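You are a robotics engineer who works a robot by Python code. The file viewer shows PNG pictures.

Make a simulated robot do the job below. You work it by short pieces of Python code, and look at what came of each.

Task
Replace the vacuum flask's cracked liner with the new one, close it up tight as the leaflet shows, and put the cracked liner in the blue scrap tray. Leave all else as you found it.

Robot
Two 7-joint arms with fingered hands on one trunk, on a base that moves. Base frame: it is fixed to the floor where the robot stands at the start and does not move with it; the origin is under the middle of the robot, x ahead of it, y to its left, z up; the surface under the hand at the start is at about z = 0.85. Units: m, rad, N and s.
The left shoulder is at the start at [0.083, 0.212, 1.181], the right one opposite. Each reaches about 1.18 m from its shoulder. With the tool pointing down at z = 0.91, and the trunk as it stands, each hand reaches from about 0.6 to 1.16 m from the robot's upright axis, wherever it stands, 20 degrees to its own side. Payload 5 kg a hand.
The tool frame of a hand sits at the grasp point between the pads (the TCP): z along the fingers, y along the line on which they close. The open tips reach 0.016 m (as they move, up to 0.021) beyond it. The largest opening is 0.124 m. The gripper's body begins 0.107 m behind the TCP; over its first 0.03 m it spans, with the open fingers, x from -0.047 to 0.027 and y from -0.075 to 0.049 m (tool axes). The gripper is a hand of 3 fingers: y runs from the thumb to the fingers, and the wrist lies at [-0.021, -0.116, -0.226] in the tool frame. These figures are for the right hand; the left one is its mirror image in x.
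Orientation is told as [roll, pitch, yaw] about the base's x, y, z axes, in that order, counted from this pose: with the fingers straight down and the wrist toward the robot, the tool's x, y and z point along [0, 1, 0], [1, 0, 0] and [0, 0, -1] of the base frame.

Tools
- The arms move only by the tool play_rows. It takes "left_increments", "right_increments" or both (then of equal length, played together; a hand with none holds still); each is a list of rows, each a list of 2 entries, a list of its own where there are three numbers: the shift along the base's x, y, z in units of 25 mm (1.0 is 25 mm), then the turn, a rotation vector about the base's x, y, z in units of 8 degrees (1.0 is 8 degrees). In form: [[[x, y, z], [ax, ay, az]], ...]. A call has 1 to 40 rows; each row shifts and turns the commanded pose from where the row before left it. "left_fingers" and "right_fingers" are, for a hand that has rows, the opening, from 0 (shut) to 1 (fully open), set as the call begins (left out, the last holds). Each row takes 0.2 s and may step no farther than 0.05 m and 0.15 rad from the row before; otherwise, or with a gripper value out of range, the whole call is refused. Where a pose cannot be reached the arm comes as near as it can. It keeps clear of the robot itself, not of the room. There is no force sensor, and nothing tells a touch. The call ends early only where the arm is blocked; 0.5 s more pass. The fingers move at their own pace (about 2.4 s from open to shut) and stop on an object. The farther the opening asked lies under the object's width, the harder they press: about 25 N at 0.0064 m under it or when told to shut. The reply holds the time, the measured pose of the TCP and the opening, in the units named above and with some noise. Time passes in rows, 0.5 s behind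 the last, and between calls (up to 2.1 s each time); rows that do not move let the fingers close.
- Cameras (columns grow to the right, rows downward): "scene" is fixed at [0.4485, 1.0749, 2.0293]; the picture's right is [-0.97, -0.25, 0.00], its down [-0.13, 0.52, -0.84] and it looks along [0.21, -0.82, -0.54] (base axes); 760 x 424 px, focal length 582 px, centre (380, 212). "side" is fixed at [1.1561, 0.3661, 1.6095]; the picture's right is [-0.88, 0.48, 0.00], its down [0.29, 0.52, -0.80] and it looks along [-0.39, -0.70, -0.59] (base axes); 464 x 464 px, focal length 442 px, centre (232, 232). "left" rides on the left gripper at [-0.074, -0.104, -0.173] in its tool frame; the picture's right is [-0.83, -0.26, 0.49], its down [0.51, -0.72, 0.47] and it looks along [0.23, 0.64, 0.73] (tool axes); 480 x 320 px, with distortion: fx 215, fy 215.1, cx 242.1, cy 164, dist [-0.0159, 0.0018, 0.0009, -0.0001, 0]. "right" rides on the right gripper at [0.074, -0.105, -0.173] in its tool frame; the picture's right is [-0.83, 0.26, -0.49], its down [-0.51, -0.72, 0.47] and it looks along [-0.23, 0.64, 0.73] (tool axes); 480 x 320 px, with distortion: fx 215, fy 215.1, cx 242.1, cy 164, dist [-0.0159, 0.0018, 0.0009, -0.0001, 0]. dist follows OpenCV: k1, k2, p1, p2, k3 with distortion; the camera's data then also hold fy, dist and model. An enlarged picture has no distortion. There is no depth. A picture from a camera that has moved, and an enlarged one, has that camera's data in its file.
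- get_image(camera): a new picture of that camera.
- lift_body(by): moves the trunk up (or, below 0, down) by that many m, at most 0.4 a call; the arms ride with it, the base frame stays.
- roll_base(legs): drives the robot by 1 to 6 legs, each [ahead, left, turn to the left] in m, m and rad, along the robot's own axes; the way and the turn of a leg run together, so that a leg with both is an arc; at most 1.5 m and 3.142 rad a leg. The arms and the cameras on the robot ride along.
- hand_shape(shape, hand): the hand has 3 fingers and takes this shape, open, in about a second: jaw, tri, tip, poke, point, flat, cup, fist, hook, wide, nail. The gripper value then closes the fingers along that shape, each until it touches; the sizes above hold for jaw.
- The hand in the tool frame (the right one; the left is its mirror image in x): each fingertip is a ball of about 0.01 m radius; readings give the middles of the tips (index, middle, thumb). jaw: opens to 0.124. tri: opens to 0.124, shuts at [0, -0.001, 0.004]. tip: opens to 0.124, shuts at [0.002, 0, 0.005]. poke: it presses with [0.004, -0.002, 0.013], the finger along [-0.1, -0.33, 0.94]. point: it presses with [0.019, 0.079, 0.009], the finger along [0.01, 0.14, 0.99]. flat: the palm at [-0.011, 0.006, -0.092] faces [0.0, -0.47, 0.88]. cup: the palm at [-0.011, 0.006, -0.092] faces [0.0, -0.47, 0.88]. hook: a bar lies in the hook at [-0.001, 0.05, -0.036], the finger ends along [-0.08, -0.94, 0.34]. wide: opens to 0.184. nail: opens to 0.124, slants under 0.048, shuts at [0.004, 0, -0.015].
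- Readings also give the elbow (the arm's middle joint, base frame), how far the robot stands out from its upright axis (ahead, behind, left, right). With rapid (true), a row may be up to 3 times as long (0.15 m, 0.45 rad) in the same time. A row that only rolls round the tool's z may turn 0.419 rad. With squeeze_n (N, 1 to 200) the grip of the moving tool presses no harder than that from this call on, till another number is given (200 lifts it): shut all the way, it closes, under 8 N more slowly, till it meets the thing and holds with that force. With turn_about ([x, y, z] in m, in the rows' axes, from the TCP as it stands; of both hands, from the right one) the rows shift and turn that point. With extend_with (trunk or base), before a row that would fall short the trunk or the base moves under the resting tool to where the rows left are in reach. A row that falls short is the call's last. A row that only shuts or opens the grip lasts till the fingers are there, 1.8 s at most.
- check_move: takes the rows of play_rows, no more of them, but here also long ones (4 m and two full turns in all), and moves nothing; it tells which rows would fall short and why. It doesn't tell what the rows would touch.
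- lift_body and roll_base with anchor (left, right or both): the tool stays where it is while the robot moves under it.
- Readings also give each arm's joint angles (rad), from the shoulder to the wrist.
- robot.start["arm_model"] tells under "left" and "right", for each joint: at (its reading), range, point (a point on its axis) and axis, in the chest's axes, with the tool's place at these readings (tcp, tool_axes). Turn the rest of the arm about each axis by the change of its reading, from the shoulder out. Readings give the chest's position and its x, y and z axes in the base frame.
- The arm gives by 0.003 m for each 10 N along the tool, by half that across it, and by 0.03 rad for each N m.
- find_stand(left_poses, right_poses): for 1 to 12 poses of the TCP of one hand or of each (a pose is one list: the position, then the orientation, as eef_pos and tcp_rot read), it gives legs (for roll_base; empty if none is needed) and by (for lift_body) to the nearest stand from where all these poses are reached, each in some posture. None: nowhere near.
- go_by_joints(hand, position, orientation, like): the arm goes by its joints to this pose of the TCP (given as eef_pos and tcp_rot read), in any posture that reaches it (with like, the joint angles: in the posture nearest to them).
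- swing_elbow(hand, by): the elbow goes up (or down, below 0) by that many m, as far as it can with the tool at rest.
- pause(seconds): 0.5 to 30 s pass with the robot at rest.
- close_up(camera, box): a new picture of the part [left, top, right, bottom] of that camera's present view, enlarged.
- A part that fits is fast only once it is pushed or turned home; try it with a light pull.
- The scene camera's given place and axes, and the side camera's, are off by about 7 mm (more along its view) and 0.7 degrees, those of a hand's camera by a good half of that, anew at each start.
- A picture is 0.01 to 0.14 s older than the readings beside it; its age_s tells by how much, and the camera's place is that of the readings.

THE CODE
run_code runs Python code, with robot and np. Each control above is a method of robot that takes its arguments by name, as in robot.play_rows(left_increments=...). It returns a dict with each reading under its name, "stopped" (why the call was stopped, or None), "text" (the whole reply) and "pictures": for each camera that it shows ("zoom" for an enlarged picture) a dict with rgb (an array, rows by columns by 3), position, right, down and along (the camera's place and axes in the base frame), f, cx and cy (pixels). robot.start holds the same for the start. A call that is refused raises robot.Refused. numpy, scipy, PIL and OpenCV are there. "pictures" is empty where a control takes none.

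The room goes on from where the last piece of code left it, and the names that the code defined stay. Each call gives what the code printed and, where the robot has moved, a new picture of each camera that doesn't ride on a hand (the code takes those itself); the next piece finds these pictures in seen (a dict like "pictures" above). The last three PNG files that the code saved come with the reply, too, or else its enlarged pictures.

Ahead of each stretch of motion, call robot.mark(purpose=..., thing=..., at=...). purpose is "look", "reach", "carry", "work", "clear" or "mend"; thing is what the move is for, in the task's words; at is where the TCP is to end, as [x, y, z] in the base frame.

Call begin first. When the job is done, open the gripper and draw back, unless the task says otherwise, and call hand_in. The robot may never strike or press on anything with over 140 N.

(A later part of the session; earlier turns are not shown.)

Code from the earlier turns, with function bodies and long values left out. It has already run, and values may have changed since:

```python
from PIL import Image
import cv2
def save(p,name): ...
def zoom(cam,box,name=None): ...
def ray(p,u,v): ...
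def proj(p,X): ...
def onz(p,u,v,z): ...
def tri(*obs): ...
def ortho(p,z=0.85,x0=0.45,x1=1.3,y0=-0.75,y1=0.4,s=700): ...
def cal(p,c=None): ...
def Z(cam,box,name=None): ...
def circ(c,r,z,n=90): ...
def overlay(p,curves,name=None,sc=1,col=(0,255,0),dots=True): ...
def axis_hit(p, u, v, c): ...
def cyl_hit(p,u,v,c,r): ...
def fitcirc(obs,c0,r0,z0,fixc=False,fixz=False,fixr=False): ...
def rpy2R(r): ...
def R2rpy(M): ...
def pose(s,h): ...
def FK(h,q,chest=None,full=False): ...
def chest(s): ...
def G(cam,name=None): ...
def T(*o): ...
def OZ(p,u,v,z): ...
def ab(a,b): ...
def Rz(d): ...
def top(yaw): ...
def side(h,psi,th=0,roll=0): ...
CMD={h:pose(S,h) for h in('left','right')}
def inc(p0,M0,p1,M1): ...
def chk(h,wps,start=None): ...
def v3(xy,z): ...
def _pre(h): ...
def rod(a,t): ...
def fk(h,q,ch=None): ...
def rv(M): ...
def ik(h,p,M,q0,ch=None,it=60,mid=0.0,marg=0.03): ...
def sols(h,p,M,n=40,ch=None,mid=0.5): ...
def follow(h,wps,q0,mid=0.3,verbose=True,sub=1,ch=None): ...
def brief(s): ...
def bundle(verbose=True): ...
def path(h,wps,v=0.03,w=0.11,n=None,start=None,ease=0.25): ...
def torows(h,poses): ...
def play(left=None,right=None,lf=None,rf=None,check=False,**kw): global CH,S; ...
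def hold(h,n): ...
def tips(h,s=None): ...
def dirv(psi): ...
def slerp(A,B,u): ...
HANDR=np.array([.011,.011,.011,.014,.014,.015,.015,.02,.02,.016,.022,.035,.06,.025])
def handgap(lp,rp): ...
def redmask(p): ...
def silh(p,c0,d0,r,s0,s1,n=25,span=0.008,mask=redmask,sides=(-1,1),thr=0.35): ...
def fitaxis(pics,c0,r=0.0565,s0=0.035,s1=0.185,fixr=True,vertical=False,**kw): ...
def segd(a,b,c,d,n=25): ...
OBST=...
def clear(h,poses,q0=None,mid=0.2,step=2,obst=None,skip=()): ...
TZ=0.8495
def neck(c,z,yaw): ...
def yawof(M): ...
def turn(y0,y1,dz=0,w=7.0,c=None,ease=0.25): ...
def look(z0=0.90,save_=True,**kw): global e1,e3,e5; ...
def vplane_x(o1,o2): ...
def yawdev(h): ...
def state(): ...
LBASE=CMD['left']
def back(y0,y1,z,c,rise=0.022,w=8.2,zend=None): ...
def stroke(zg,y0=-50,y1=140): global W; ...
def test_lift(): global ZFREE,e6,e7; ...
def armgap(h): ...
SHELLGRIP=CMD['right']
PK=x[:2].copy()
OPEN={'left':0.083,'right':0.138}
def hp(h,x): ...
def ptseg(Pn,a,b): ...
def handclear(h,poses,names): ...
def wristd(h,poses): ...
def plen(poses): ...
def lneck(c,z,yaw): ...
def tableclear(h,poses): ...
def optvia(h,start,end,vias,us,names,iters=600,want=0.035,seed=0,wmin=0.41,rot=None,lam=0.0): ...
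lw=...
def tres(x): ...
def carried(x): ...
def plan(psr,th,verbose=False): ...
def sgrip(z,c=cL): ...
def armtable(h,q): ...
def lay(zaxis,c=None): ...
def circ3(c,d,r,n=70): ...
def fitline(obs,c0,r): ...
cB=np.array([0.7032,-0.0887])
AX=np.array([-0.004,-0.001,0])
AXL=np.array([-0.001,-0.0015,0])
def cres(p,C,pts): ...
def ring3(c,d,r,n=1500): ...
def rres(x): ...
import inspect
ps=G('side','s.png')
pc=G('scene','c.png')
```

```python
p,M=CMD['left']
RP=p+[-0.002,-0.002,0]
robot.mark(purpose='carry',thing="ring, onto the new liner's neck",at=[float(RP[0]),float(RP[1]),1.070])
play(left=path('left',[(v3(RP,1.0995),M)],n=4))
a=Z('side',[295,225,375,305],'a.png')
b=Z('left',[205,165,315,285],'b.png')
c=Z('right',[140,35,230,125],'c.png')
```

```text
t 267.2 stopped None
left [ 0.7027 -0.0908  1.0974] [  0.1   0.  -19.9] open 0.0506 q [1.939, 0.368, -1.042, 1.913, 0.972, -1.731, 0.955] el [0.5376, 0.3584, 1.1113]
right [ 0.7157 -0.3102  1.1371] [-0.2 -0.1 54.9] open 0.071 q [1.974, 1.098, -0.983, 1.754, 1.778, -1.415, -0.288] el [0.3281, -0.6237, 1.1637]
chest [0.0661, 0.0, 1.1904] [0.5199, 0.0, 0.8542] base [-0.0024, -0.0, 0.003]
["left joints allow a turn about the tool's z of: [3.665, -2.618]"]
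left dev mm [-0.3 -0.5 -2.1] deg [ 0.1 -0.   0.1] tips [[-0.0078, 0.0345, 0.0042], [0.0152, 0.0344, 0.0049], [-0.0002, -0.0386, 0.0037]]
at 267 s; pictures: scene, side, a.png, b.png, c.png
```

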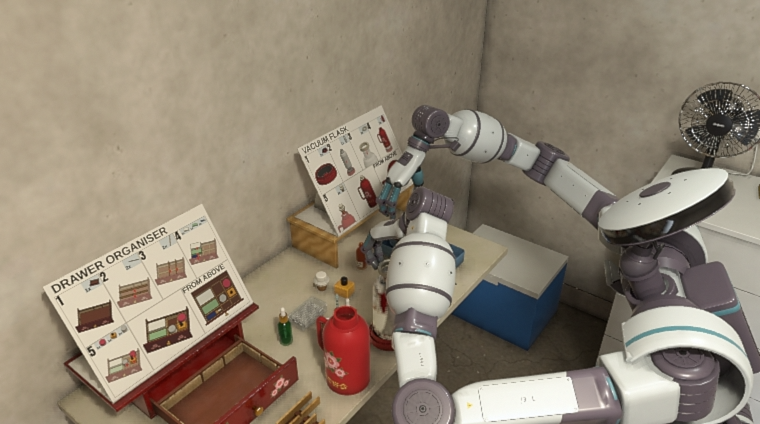

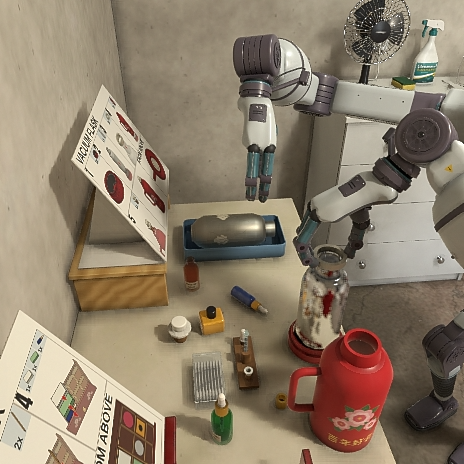

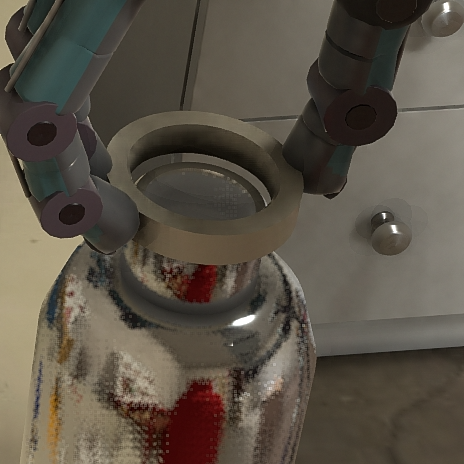

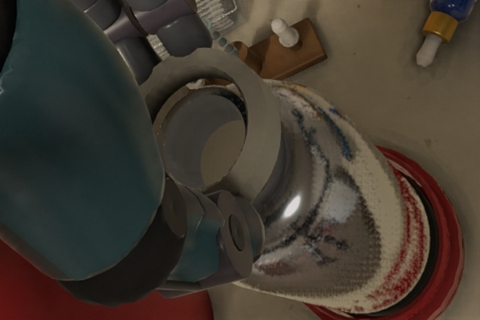

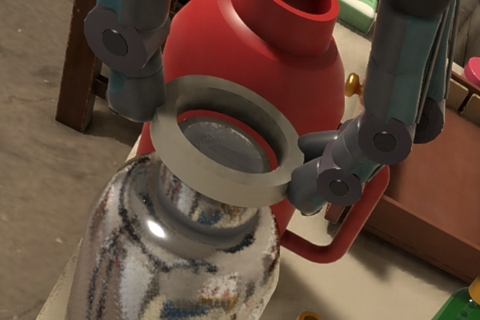

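```python
p,M=CMD['left']
RP=p+[0.0005,-0.0002,0]
play(left=path('left',[(v3(RP,1.0945),M),(v3(RP,1.0708),M)],n=7))
a=Z('side',[295,230,375,310],'a.png')
b=Z('left',[205,165,315,285],'b.png')
c=Z('right',[140,35,230,125],'c.png')
```

```text
t 269.0 stopped None
left [ 0.7035 -0.0903  1.0698] [  0.1   0.1 -19.9] open 0.0503 q [1.899, 0.379, -1.061, 1.925, 0.935, -1.705, 0.956] el [0.5316, 0.3563, 1.0965]
right [ 0.7156 -0.3103  1.1372] [-0.2 -0.1 54.9] open 0.071 q [1.974, 1.098, -0.983, 1.754, 1.778, -1.415, -0.288] el [0.3281, -0.6237, 1.1637]
chest [0.066, -0.0001, 1.1904] [0.5198, 0.0, 0.8543] base [-0.0024, -0.0, 0.003]
["left joints allow a turn about the tool's z of: [3.665, -2.618]"]
left dev mm [ 0.   0.2 -1. ] deg [0.1 0.1 0.1] tips [[-0.0078, 0.0345, 0.0042], [0.0152, 0.0344, 0.0049], [-0.0002, -0.0386, 0.0037]]
at 269 s; pictures: scene, side, a.png, b.png, c.png
```

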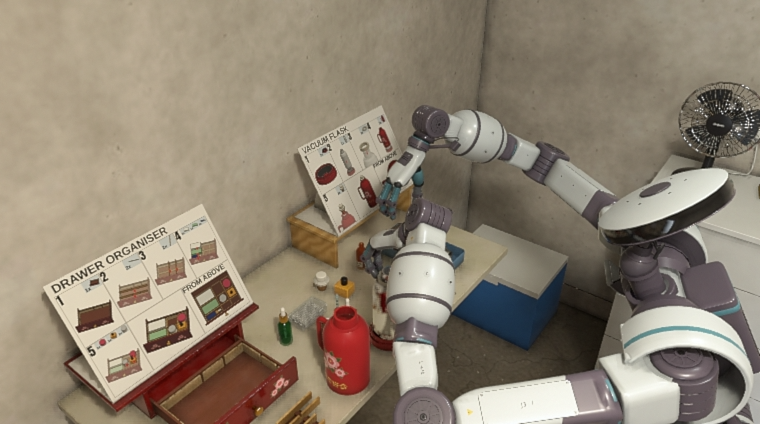

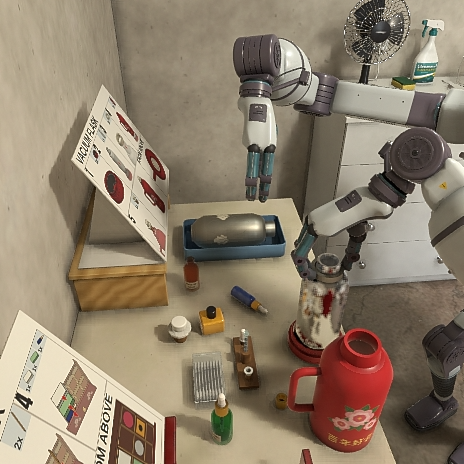

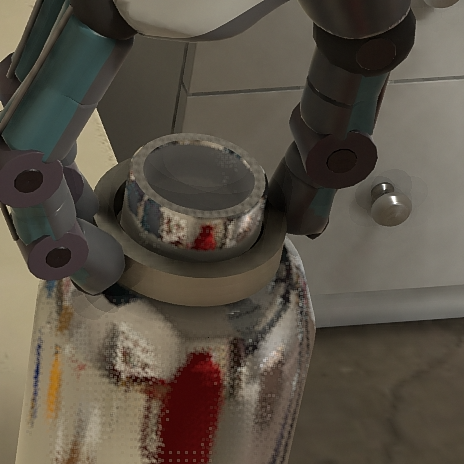

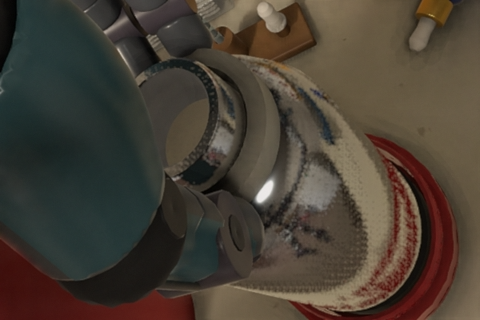

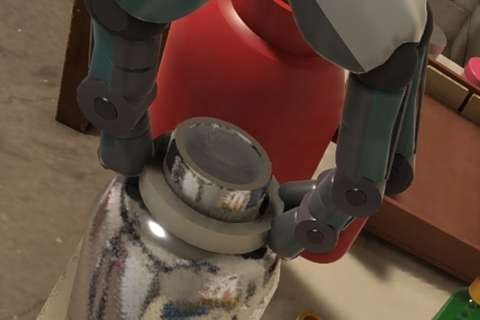

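```python
def big(p,name,sc=2,gain=1.5):
    im=np.clip(cv2.resize(np.asarray(p['rgb']).astype(np.uint8),None,fx=sc,fy=sc,interpolation=cv2.INTER_CUBIC).astype(float)*gain,0,255).astype(np.uint8)
    Image.fromarray(im).save(name)
cur=[circ(cB,0.0313,1.0685),circ(cB,0.0313,1.057),circ(cB,0.0219,1.0834)]
overlay(a,cur,'a.png',sc=2);overlay(b,cur,'b.png',sc=2);overlay(c,cur,'c.png',sc=2)
print(len(lw), [ (np.round(p,3)) for p,_ in lw])
```

```text
4 [array([0.616, 0.001, 0.909]), array([0.596, 0.014, 0.972]), array([ 0.62 , -0.008,  1.121]), array([ 0.702, -0.092,  1.135])]
at 269 s; pictures: a.png, b.png, c.png
```

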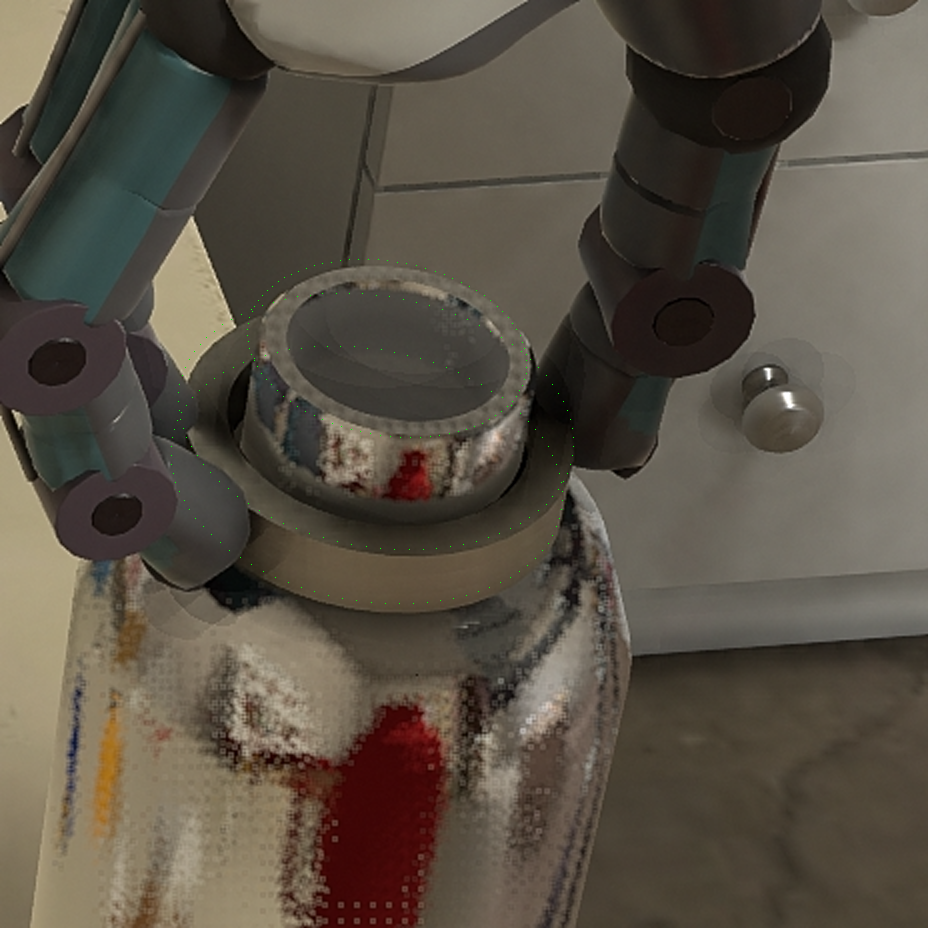

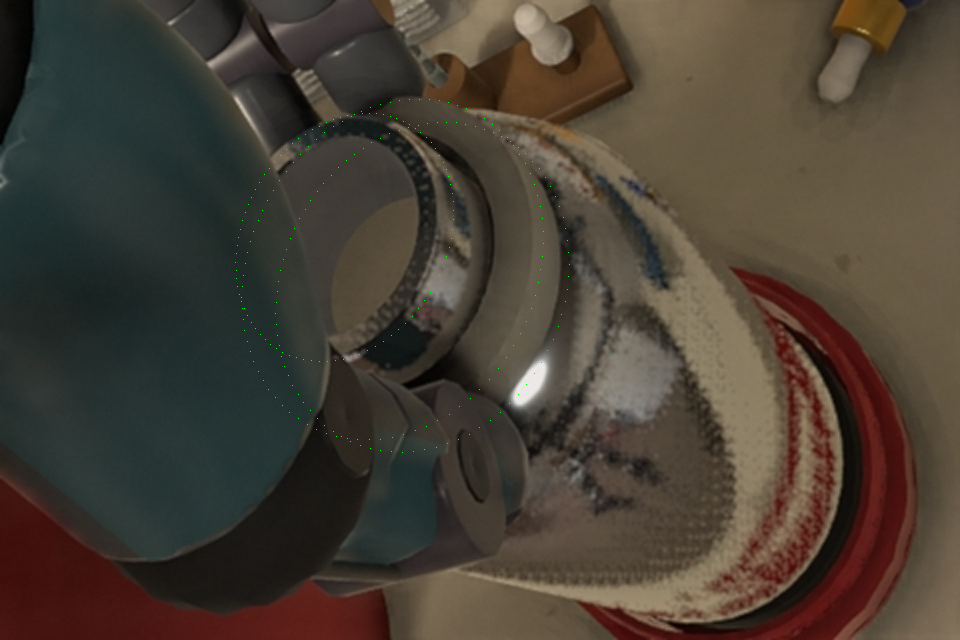

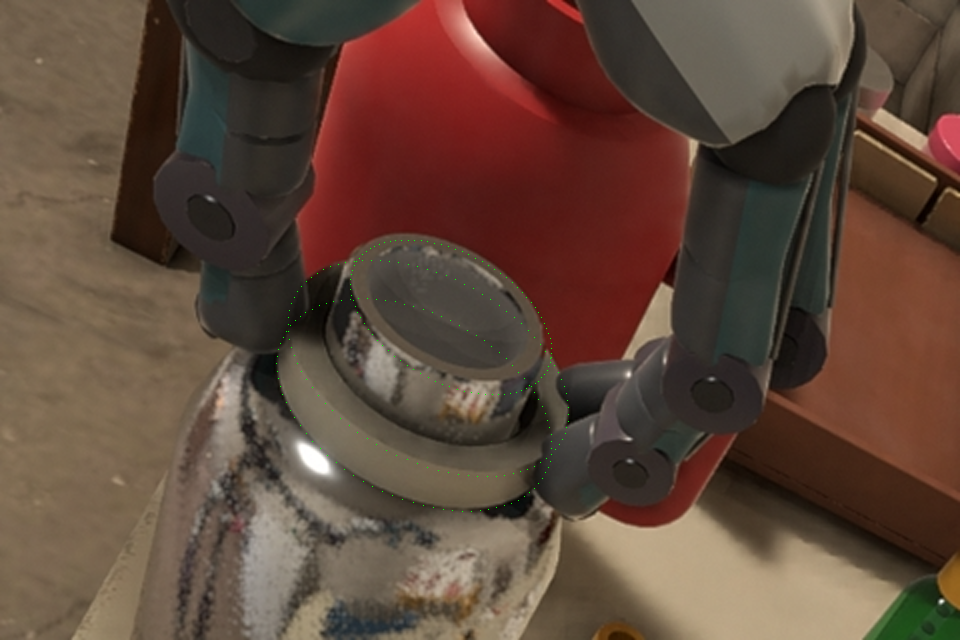

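```python
print(OPEN, HANDR)
print(SHELLGRIP)
LPRE=(LBASE[0]-0.13*LBASE[1][:,2],LBASE[1]);print(LPRE[0])
OBST['liner']=(v3(cB,0.87),v3(cB,1.04),0.046)
p,M=CMD['left']
wl=[(v3(p,1.118),M),lw[2],lw[1],LPRE]
for nm,wl in (('a',[(v3(p,1.125),M),lw[2],lw[1],LPRE]),('b',[(v3(p,1.125),M),lw[2],lw[1],lw[0]]),('c',[(v3(p,1.125),M),lw[2],(lw[1][0]+[-0.01,-0.005,0],lw[1][1]),LPRE])):
    lp=path('left',wl,v=0.035,w=0.13,ease=0.15)
    print(nm,len(lp));clear('left',lp,skip=('liner',));
    clear('left',lp[5:],skip=('liner',))
    play(left=lp,check=True)
```

```text
{'left': 0.055, 'right': 0.075} [0.011 0.011 0.011 0.014 0.014 0.015 0.015 0.02  0.02  0.016 0.022 0.035 0.06  0.025]
(array([0.7692, 0.0826, 1.0125]), array([[-0.9397,  0.342 ,  0.    ],
       [ 0.342 ,  0.9397,  0.    ],
       [ 0.    ,  0.    , -1.    ]]))
[ 0.5954 -0.0193  0.907 ]
a 26
   {'flaskW': (np.float64(-0.006), 'hand', 0), 'shell': (np.float64(0.055), 'hand', 10)} maxerr 0.011 end q [ 0.41  0.2  -0.68  2.32 -0.99 -0.93  2.49] el [0.05 0.28 0.71]
   {'flaskW': (np.float64(0.042), 'hand', 0), 'shell': (np.float64(0.055), 'hand', 6)} maxerr 0.011 end q [ 0.39  0.18 -0.67  2.32 -0.99 -0.9   2.47] el [0.04 0.28 0.71]
26 rows: every row is in reach
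left fingertips at the last pose, as now bent (base frame): [[0.619, 0.006, 0.911], [0.618, 0.004, 0.888], [0.576, -0.054, 0.908]]
b 16
   {'flaskW': (np.float64(-0.004), 'hand', 0), 'shell': (np.float64(0.045), 'hand', 15)} maxerr 0.000 end q [ 1.42  0.86 -1.23  2.43  0.14 -1.23  1.92] el [0.35 0.55 0.97]
   {'flaskW': (np.float64(0.044), 'hand', 10), 'shell': (np.float64(0.045), 'hand', 10)} maxerr 0.000 end q [ 1.34  0.84 -1.15  2.43  0.14 -1.24  1.85] el [0.34 0.55 0.95]
16 rows: every row is in reach
left fingertips at the last pose, as now bent (base frame): [[0.65, -0.001, 0.917], [0.65, 0.017, 0.903], [0.581, -0.01, 0.895]]
c 26
   {'flaskW': (np.float64(-0.006), 'hand', 0), 'shell': (np.float64(0.066), 'hand', 10)} maxerr 0.018 end q [ 0.44  0.24 -0.72  2.32 -0.99 -0.97  2.53] el [0.06 0.3  0.71]
   {'flaskW': (np.float64(0.042), 'hand', 0), 'shell': (np.float64(0.066), 'hand', 6)} maxerr 0.018 end q [ 0.43  0.23 -0.71  2.32 -0.99 -0.96  2.52] el [0.06 0.3  0.71]
26 rows: left hand would fall short: row 15, 16 (row 15: joint 4 at its end (1 is at the shoulder); short by 0.003 m and 0.052 rad; another posture of the arm reaches the last pose; with extend_with the robot looks for a place from which the rows are in reach)
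left fingertips at the last pose, as now bent (base frame): [[0.619, 0.006, 0.911], [0.618, 0.005, 0.888], [0.576, -0.054, 0.908]]
at 269 s; pictures: scene, side
```

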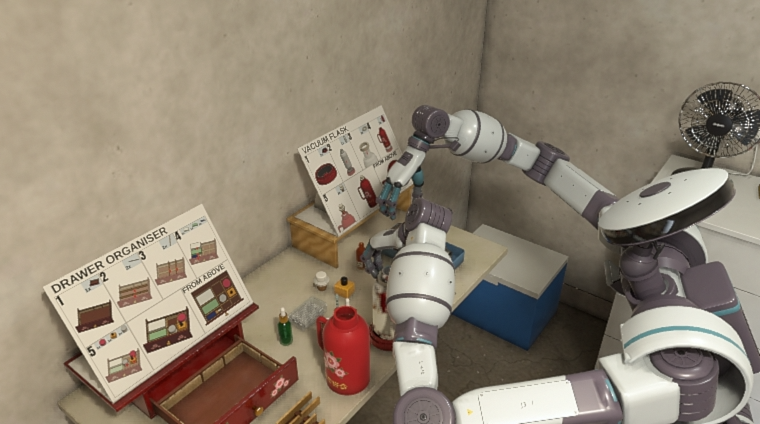

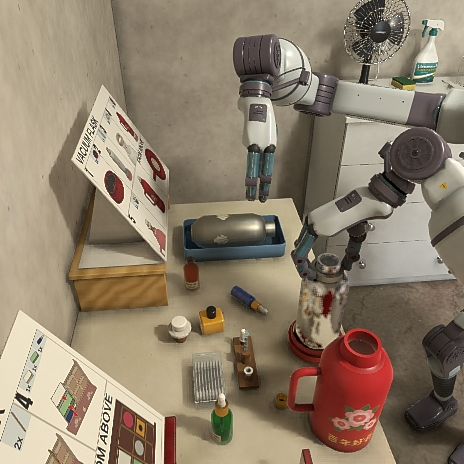

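```python
OPEN['left']=0.088;OPEN['right']=0.138
p,M=CMD['left']
wl=[(v3(p,1.125),M),lw[2],lw[1],lw[0],LPRE]
lp=path('left',wl,v=0.035,w=0.13,ease=0.15)
print(len(lp));clear('left',lp[4:],skip=('liner',),step=1)
OBST2=dict(OBST);OBST2.pop('liner',None);OBST=OBST2
AX=np.array([-0.0035,-0.0015,0])
YS=70
hov=neck(PK,1.125,YS)
rp=path('right',[((0.725,-0.10,1.175),top(62)),(hov[0]+[-0.004,-0.015,0.025],top(69)),hov],v=0.04,ease=0.25)
print(len(rp));clear('right',rp,step=1)
for d in (8,10,12):
    rr=hold('right',d)+rp
    print(d,handgap(lp,rr))
play(left=lp,right=hold('right',10)+rp,check=True)
```

```text
26
   {'flaskW': (np.float64(0.029), 'hand', 0), 'shell': (np.float64(0.036), 'hand', 10)} maxerr 0.000 end q [ 0.34  0.11 -0.61  2.32 -0.98 -0.83  2.41] el [0.01 0.24 0.71]
14
   {'flaskW': (np.float64(0.072), 'hand', 9), 'shell': (np.float64(0.057), 'hand', 13)} maxerr 0.000 end q [ 2.09  0.42 -1.16  1.54  1.61 -1.32 -0.12] el [ 0.53 -0.38  1.18]
8 [0.1  0.1  0.1  0.11 0.14 0.18 0.21 0.22 0.23 0.23 0.23 0.21 0.21 0.2  0.2  0.2  0.21 0.22 0.21 0.21 0.2  0.2  0.21 0.21 0.22 0.22]
10 [0.1  0.1  0.1  0.11 0.14 0.18 0.21 0.22 0.24 0.25 0.26 0.26 0.26 0.24 0.23 0.23 0.22 0.22 0.23 0.23 0.23 0.22 0.21 0.21 0.22 0.22]
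12 [0.1  0.1  0.1  0.11 0.14 0.18 0.21 0.22 0.24 0.25 0.27 0.28 0.29 0.29 0.28 0.26 0.25 0.24 0.24 0.24 0.25 0.24 0.24 0.23 0.22 0.22]
26 rows: every row is in reach
left fingertips at the last pose, as now bent (base frame): [[0.619, 0.006, 0.911], [0.618, 0.005, 0.888], [0.576, -0.054, 0.908]]
right fingertips at the last pose, as now bent (base frame): [[0.778, 0.13, 1.117], [0.8, 0.122, 1.117], [0.753, 0.039, 1.118]]
at 269 s; pictures: scene, side
```

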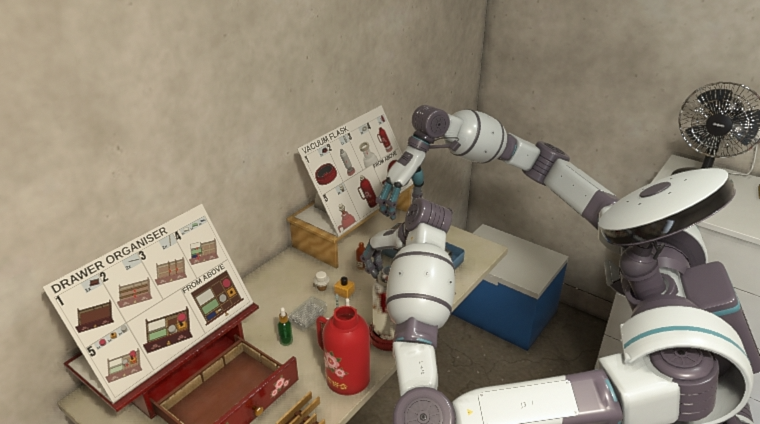

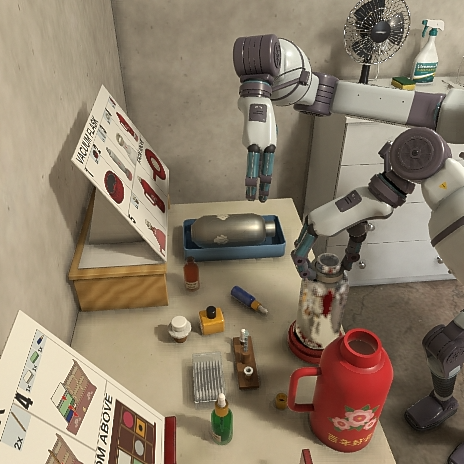

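```python
robot.mark(purpose='clear',thing="ring on the new liner",at=[float(x) for x in LPRE[0]])
play(left=hold('left',1),lf=0.47)
a=Z('side',[295,230,375,310],'a.png')
robot.mark(purpose='reach',thing="vacuum flask's shell (left hand waits beside the base)",at=[float(x) for x in hov[0]])
play(left=lp,right=hold('right',10)+rp,rf=0.75,squeeze_n=200)
b=Z('side',[295,230,375,310],'b.png')
c=G('right','c.png')
```

```text
t 270.6 stopped None
left [ 0.7034 -0.0895  1.0683] [  0.1   0.  -19.9] open 0.0882 q [1.899, 0.379, -1.061, 1.927, 0.934, -1.705, 0.956] el [0.5316, 0.3563, 1.0965]
right [ 0.7157 -0.3102  1.1371] [-0.2 -0.1 54.9] open 0.071 q [1.974, 1.098, -0.983, 1.754, 1.778, -1.415, -0.288] el [0.3281, -0.6237, 1.1637]
chest [0.0661, -0.0001, 1.1904] [0.52, 0.0, 0.8542] base [-0.0024, -0.0, 0.003]
["left joints allow a turn about the tool's z of: [3.665, -2.618]"]
left dev mm [-0.1  1.  -2.5] deg [ 0.1 -0.   0.1] tips [[-0.0092, 0.0525, 0.0049], [0.0153, 0.0532, 0.0051], [0.0002, -0.0532, 0.0034]]
t 276.3 stopped None
left [ 0.5955 -0.0196  0.907 ] [-90.1   3.9  55.1] open 0.0885 q [0.534, 0.332, -0.815, 2.316, -0.997, -1.087, 2.625] el [0.1017, 0.3451, 0.7196]
right [0.7698 0.0834 1.1202] [ 0.2  0.1 70. ] open 0.1384 q [2.07, 0.424, -1.145, 1.541, 1.592, -1.333, -0.115] el [0.5335, -0.378, 1.1759]
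chest [0.0656, 0.0007, 1.1907] [0.5186, 0.0001, 0.855] base [-0.0024, -0.0, 0.003]
["left joints allow a turn about the tool's z of: [4.712, -2.094]", "right joints allow a turn about the tool's z of: [3.491, -2.094]"]
left dev mm [ 0.1 -0.3 -0. ] deg [-0.1 -0.1  0.1] tips [[-0.0077, 0.0528, 0.005], [0.0153, 0.0532, 0.0051], [0.0002, -0.0532, 0.0034]]
right dev mm [-0.6 -0.8 -4.8] deg [ 0.   0.2 -0. ] tips [[0.0082, 0.0785, -0.0004], [-0.0169, 0.0792, 0.0014], [0.0001, -0.0793, -0.0018]]
at 276 s; pictures: scene, side, a.png, b.png, c.png
```

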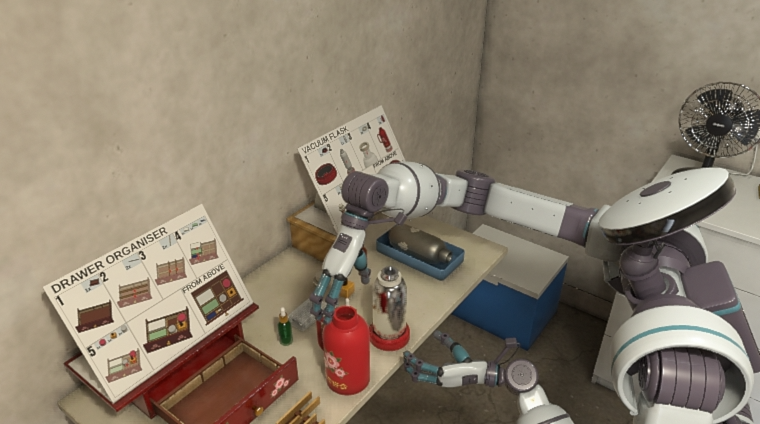

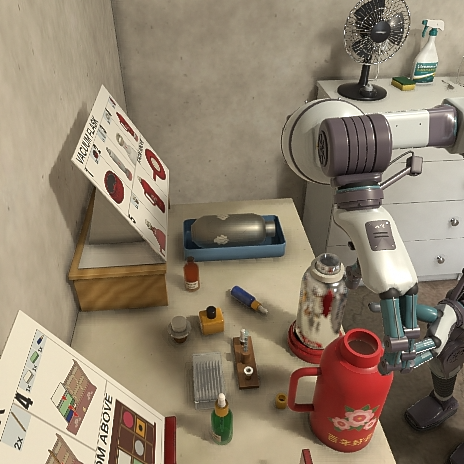

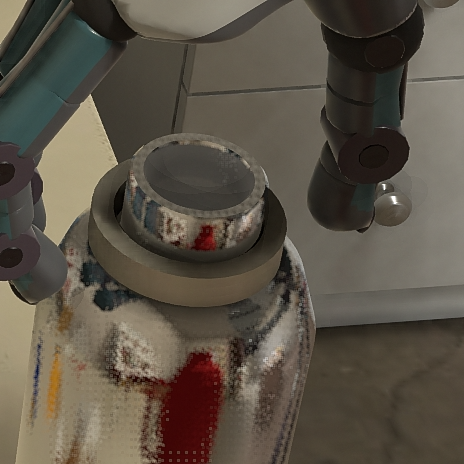

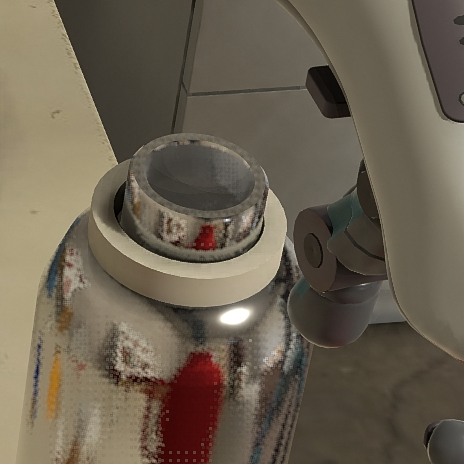

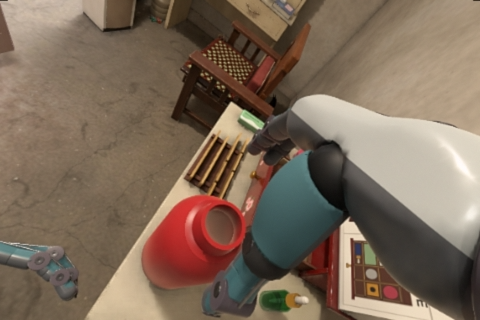

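```python
f1=Z('side',[290,320,420,460],'a.png');f2=Z('scene',[300,295,400,400],'b.png');f3=Z('right',[130,180,280,310],'c.png')
x=fitaxis([f1,f2,f3],v3(PK,0.90),s0=-0.03,s1=0.10,vertical=True)
x=fitaxis([f1,f2,f3],v3(PK,0.90),s0=-0.03,s1=0.10)
cur=[circ(PK,0.0565,TZ),circ(PK,0.029,1.076),circ(PK,0.023,1.076)]
overlay(f1,cur,'a.png',sc=2);overlay(f2,cur,'b.png',sc=2);overlay(f3,cur,'c.png',sc=2)
```

```text
axis at z=0.900: [0.7725 0.081 ] tilt deg [-0.  0.] r 0.0565 {('side', -1): (22, 0.2), ('side', 1): (16, 0.27), ('scene', -1): (22, -0.93), ('scene', 1): (8, -0.41), ('right', 1): (25, 0.76), ('right', -1): (15, 0.6)}
axis at z=0.900: [0.7727 0.0809] tilt deg [-0.39  0.03] r 0.0565 {('side', -1): (22, 0.19), ('side', 1): (16, 0.27), ('scene', -1): (20, -0.84), ('scene', 1): (9, -0.3), ('right', 1): (25, 0.77), ('right', -1): (16, 0.59)}
at 276 s; pictures: a.png, b.png, c.png
```

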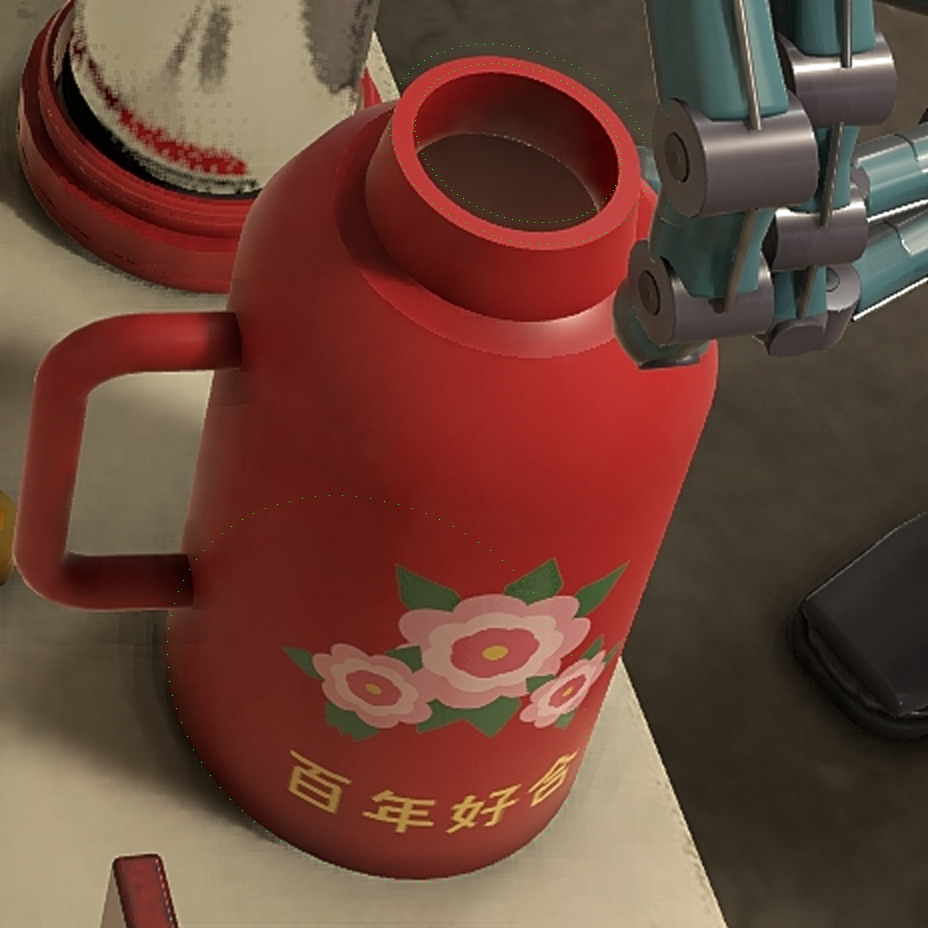

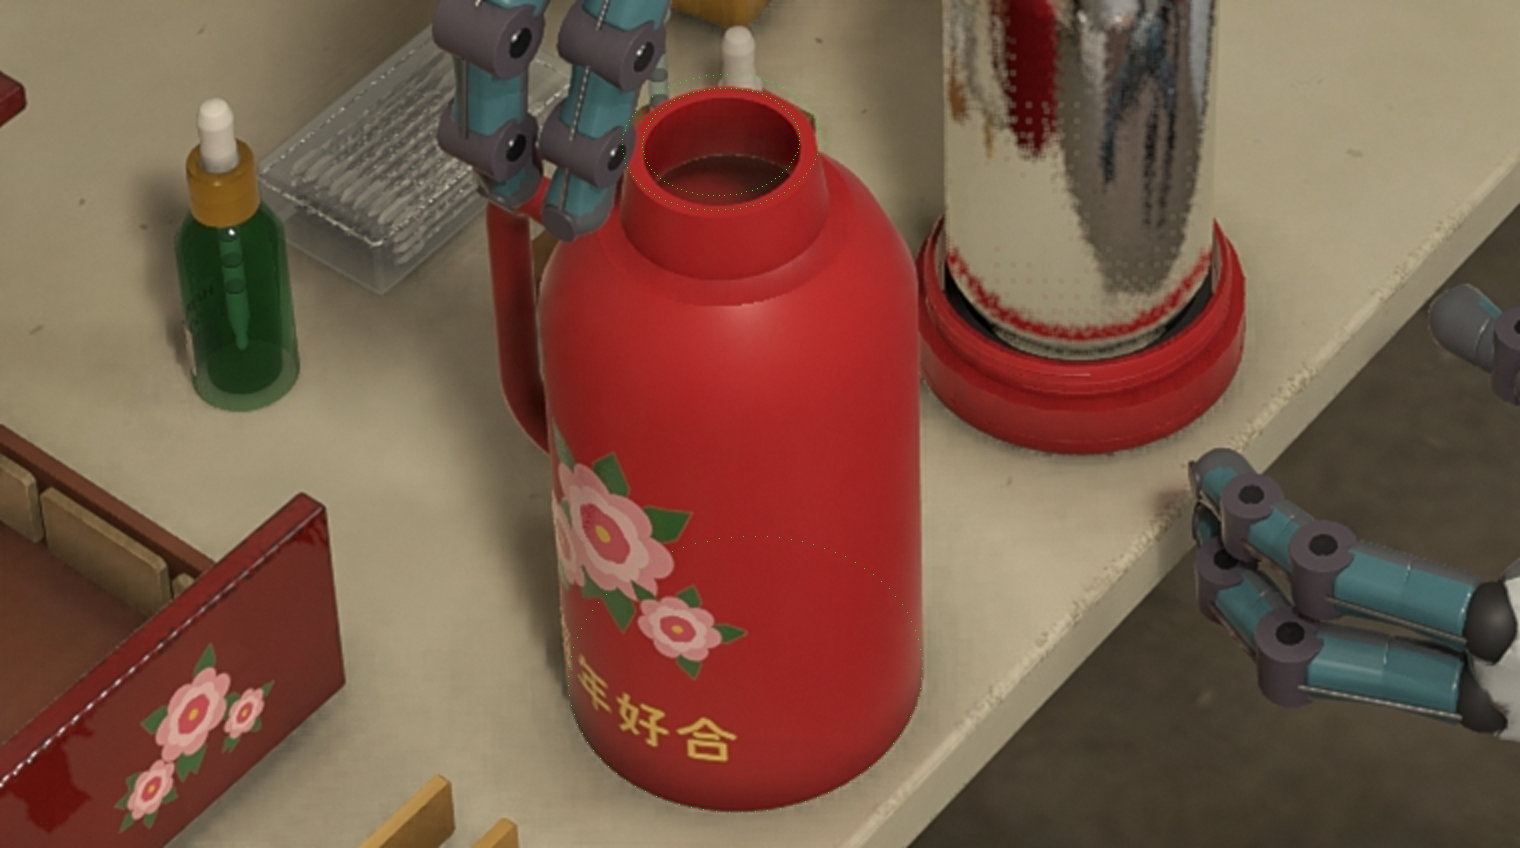

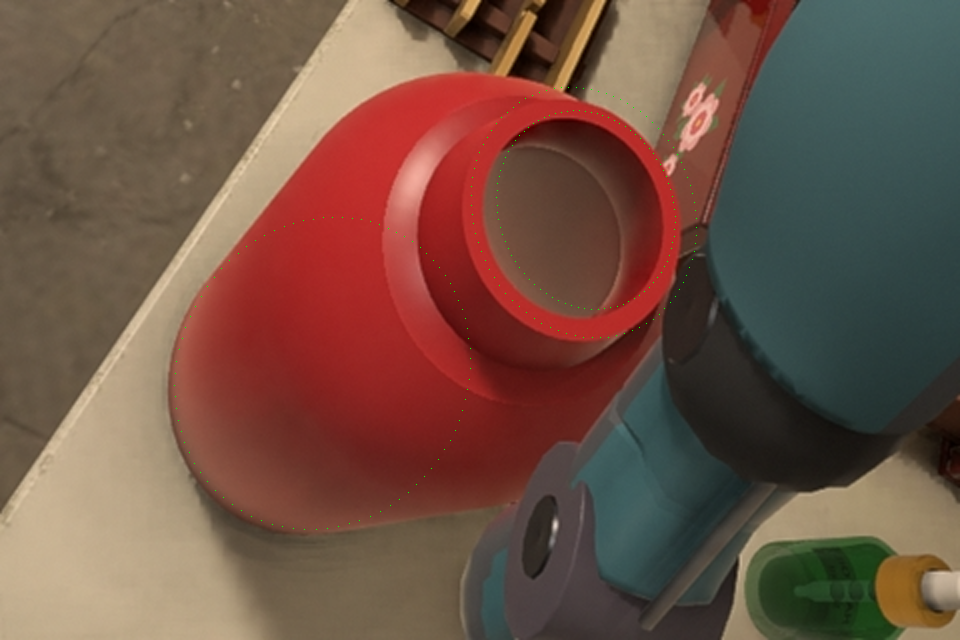

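```python
PK2=np.array([0.7730,0.0813])
g=neck(PK2,1.0155,YS)
robot.mark(purpose='reach',thing="vacuum flask's shell",at=[float(x) for x in g[0]])
play(right=path('right',[g],v=0.022,ease=0.3))
play(right=hold('right',1),rf=0.0)
state()
f1=Z('side',[290,320,420,460],'a.png');f2=Z('scene',[300,295,400,400],'b.png');f3=G('left','c.png')
x=fitaxis([f1,f2],v3(PK,0.90),s0=-0.03,s1=0.10)
```

```text
t 278.2 stopped None
left [ 0.5954 -0.0199  0.9071] [-90.1   3.9  55.1] open 0.0885 q [0.532, 0.333, -0.815, 2.313, -0.998, -1.086, 2.628] el [0.1016, 0.346, 0.7207]
right [0.7698 0.0851 1.012 ] [ 0.2  0.1 70. ] open 0.1384 q [1.941, 0.456, -1.208, 1.595, 1.503, -1.216, -0.131] el [0.522, -0.3916, 1.1195]
chest [0.0648, -0.0006, 1.1933] [0.5169, 0.0, 0.856] base [-0.0024, -0.0, 0.003]
["right joints allow a turn about the tool's z of: [3.491, -2.618]"]
right dev mm [-0.4  1.2 -3.5] deg [ 0.   0.2 -0. ] tips [[0.0082, 0.0785, -0.0004], [-0.0169, 0.0792, 0.0014], [0.0001, -0.0793, -0.0018]]
t 280.3 stopped None
left [ 0.5953 -0.0199  0.907 ] [-90.1   3.9  55.1] open 0.0885 q [0.532, 0.333, -0.815, 2.313, -0.998, -1.086, 2.628] el [0.1016, 0.346, 0.7207]
right [0.7697 0.0849 1.0122] [ 0.2  0.1 69.8] open 0.1051 q [1.943, 0.454, -1.208, 1.595, 1.503, -1.218, -0.131] el [0.5258, -0.3906, 1.1199]
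chest [0.0647, -0.0006, 1.1933] [0.5169, 0.0, 0.8561] base [-0.0024, -0.0, 0.003]
["right joints allow a turn about the tool's z of: [3.491, -2.618]"]
right dev mm [-0.5  1.  -3.3] deg [-0.   0.2 -0.2] tips [[0.0086, 0.0593, 0.0042], [-0.016, 0.0591, 0.0049], [0.0007, -0.0656, 0.0042]]
dev 0.13 -0.21 L [[-0.0077, 0.0528, 0.005], [0.0153, 0.0532, 0.0051], [0.0002, -0.0532, 0.0034]] R [[0.0086, 0.0593, 0.0042], [-0.016, 0.0591, 0.0049], [0.0007, -0.0656, 0.0042]]
axis at z=0.900: [0.7736 0.0818] tilt deg [-0.07  0.19] r 0.0565 {('side', -1): (10, 0.02), ('side', 1): (18, 0.05), ('scene', -1): (23, -0.11), ('scene', 1): (5, -0.84)}
at 280 s; pictures: scene, side, a.png, b.png, c.png
```

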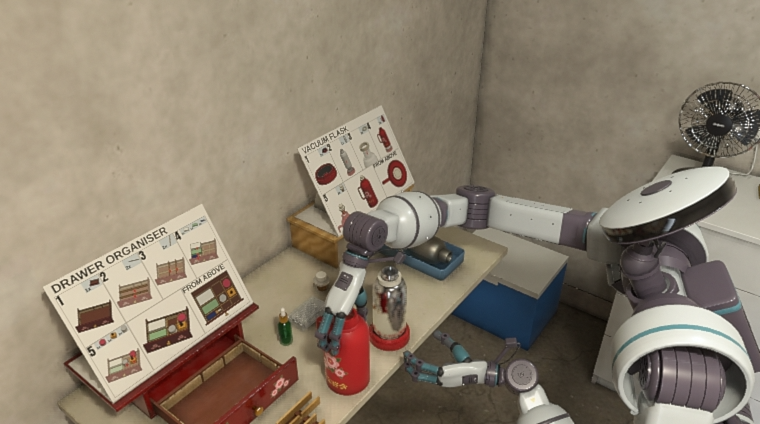

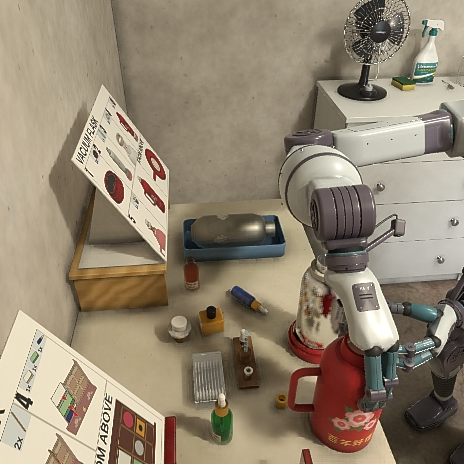

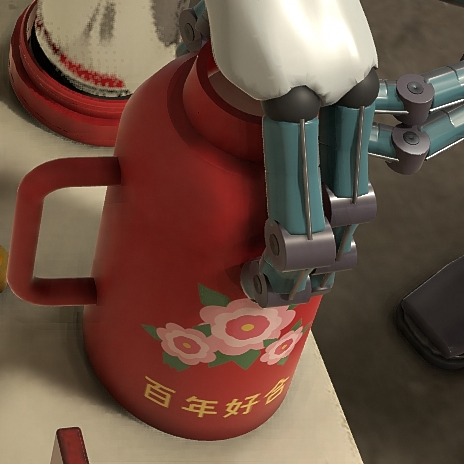

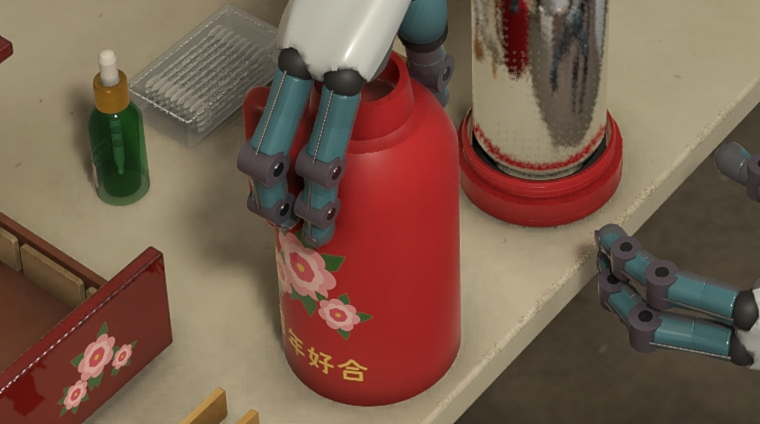

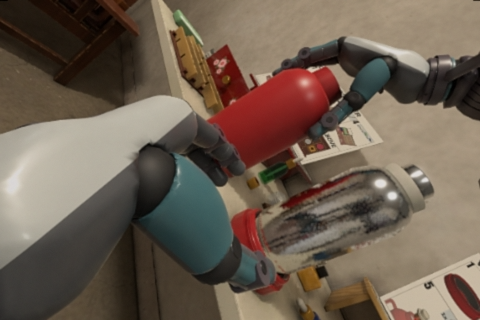

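```python
p,M=CMD['right']
for YW in (140,130):
    wps=[(v3(p,1.10),M),neck(PK2+[-0.002,-0.006],1.245,85),neck(0.5*(PK2+cB),1.292,0.5*(95+YW)),neck(cB+[0.002,0.005],1.280,YW-2),neck(cB,1.235,YW)]
    rp=path('right',wps,v=0.035,w=0.11,ease=0.2)
    print(len(rp))
    for q,Mq in rp:
        c=q+Mq@AX;print(np.round(c,3),round(yawof(Mq)),'bottom %.3f'%(q[2]-0.167),'gap to liner axis %.3f'%np.linalg.norm(c[:2]-cB))
    play(right=rp,check=True)
    print(chk('right',[rp[-1],neck(cB,1.13,YW),neck(cB,1.04,YW)]))
    break
```

```text
21
[0.773 0.081 1.02 ] 70 bottom 0.853 gap to liner axis 0.184
[0.773 0.081 1.032] 70 bottom 0.865 gap to liner axis 0.184
[0.773 0.081 1.052] 70 bottom 0.885 gap to liner axis 0.184
[0.773 0.081 1.08 ] 70 bottom 0.913 gap to liner axis 0.184
[0.773 0.081 1.115] 71 bottom 0.948 gap to liner axis 0.184
[0.773 0.081 1.154] 75 bottom 0.987 gap to liner axis 0.183
[0.772 0.079 1.193] 78 bottom 1.026 gap to liner axis 0.182
[0.772 0.077 1.226] 82 bottom 1.059 gap to liner axis 0.180
[0.771 0.075 1.247] 86 bottom 1.080 gap to liner axis 0.177
[0.768 0.068 1.26 ] 92 bottom 1.093 gap to liner axis 0.170
[0.763 0.055 1.272] 98 bottom 1.105 gap to liner axis 0.156
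[0.756 0.038 1.282] 104 bottom 1.115 gap to liner axis 0.138
[0.748 0.02  1.289] 110 bottom 1.122 gap to liner axis 0.117
[0.74  0.    1.292] 116 bottom 1.125 gap to liner axis 0.096
[ 0.73  -0.023  1.291] 122 bottom 1.124 gap to liner axis 0.071
[ 0.718 -0.053  1.289] 128 bottom 1.122 gap to liner axis 0.039
[ 0.708 -0.077  1.284] 135 bottom 1.117 gap to liner axis 0.013
[ 0.705 -0.085  1.276] 138 bottom 1.109 gap to liner axis 0.004
[ 0.704 -0.088  1.256] 139 bottom 1.089 gap to liner axis 0.001
[ 0.703 -0.089  1.24 ] 140 bottom 1.073 gap to liner axis 0.000
[ 0.703 -0.089  1.235] 140 bottom 1.068 gap to liner axis 0.000
21 rows: every row is in reach
right fingertips at the last pose, as now bent (base frame): [[0.648, -0.059, 1.227], [0.664, -0.04, 1.227], [0.75, -0.133, 1.228]]
every row is in reach
right fingertips at the last pose, as now bent (base frame): [[0.648, -0.059, 1.032], [0.664, -0.04, 1.032], [0.75, -0.133, 1.033]]
at 280 s; pictures: scene, side
```

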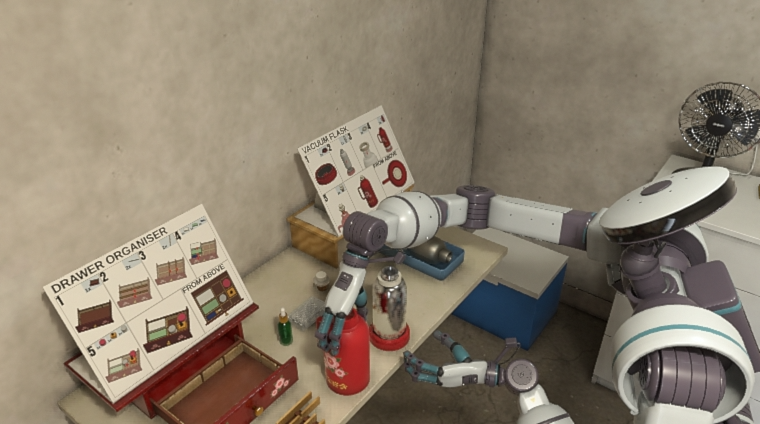

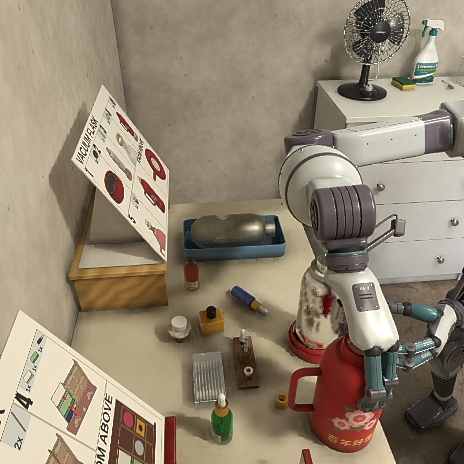

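```python
YW=140
p,M=CMD['right']
wps=[(v3(p,1.10),M),neck(PK2+[-0.002,-0.006],1.245,85),neck(0.5*(PK2+cB),1.29,0.5*(95+YW)),neck(cB+[0.003,0.008],1.279,YW-2),neck(cB,1.263,YW)]
rp=path('right',wps,v=0.033,w=0.105,ease=0.22)
robot.mark(purpose='carry',thing="vacuum flask's shell, over the new liner onto the base",at=[float(cB[0]),float(cB[1]),1.041])
play(right=rp)
f1=Z('side',[265,110,425,310],'a.png');f2=Z('scene',[330,170,460,300],'b.png');f3=Z('left',[280,40,480,280],'c.png')
x=fitaxis([f1,f2,f3],v3(cB,1.10),s0=0.01,s1=0.13)
```

```text
t 285.2 stopped None
left [ 0.5956 -0.0198  0.9068] [-90.1   3.9  55.1] open 0.0885 q [0.555, 0.323, -0.812, 2.339, -0.979, -1.103, 2.59] el [0.1076, 0.3402, 0.7059]
right [ 0.7007 -0.0918  1.2603] [  0.3  -0.3 139.7] open 0.1052 q [2.358, 0.492, -1.236, 1.25, 2.356, -1.986, -1.304] el [0.5098, -0.4074, 1.278]
chest [0.0669, 0.0002, 1.1793] [0.5295, 0.0, 0.8483] base [-0.0024, -0.0, 0.003]
["right joints allow a turn about the tool's z of: [4.014, -0.524]"]
right dev mm [ 0.9 -1.4 -2.7] deg [-0.   0.5 -0.3] tips [[0.0091, 0.0582, 0.0053], [-0.0152, 0.0594, 0.0053], [0.0007, -0.0656, 0.0042]]
axis at z=1.100: [ 0.7    -0.0941] tilt deg [2.01 2.04] r 0.0565 {('side', -1): (18, -0.66), ('side', 1): (25, -0.27), ('scene', -1): (19, -0.15), ('scene', 1): (19, 0.0), ('left', 1): (10, -0.49)}
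at 285 s; pictures: scene, side, a.png, b.png, c.png
```

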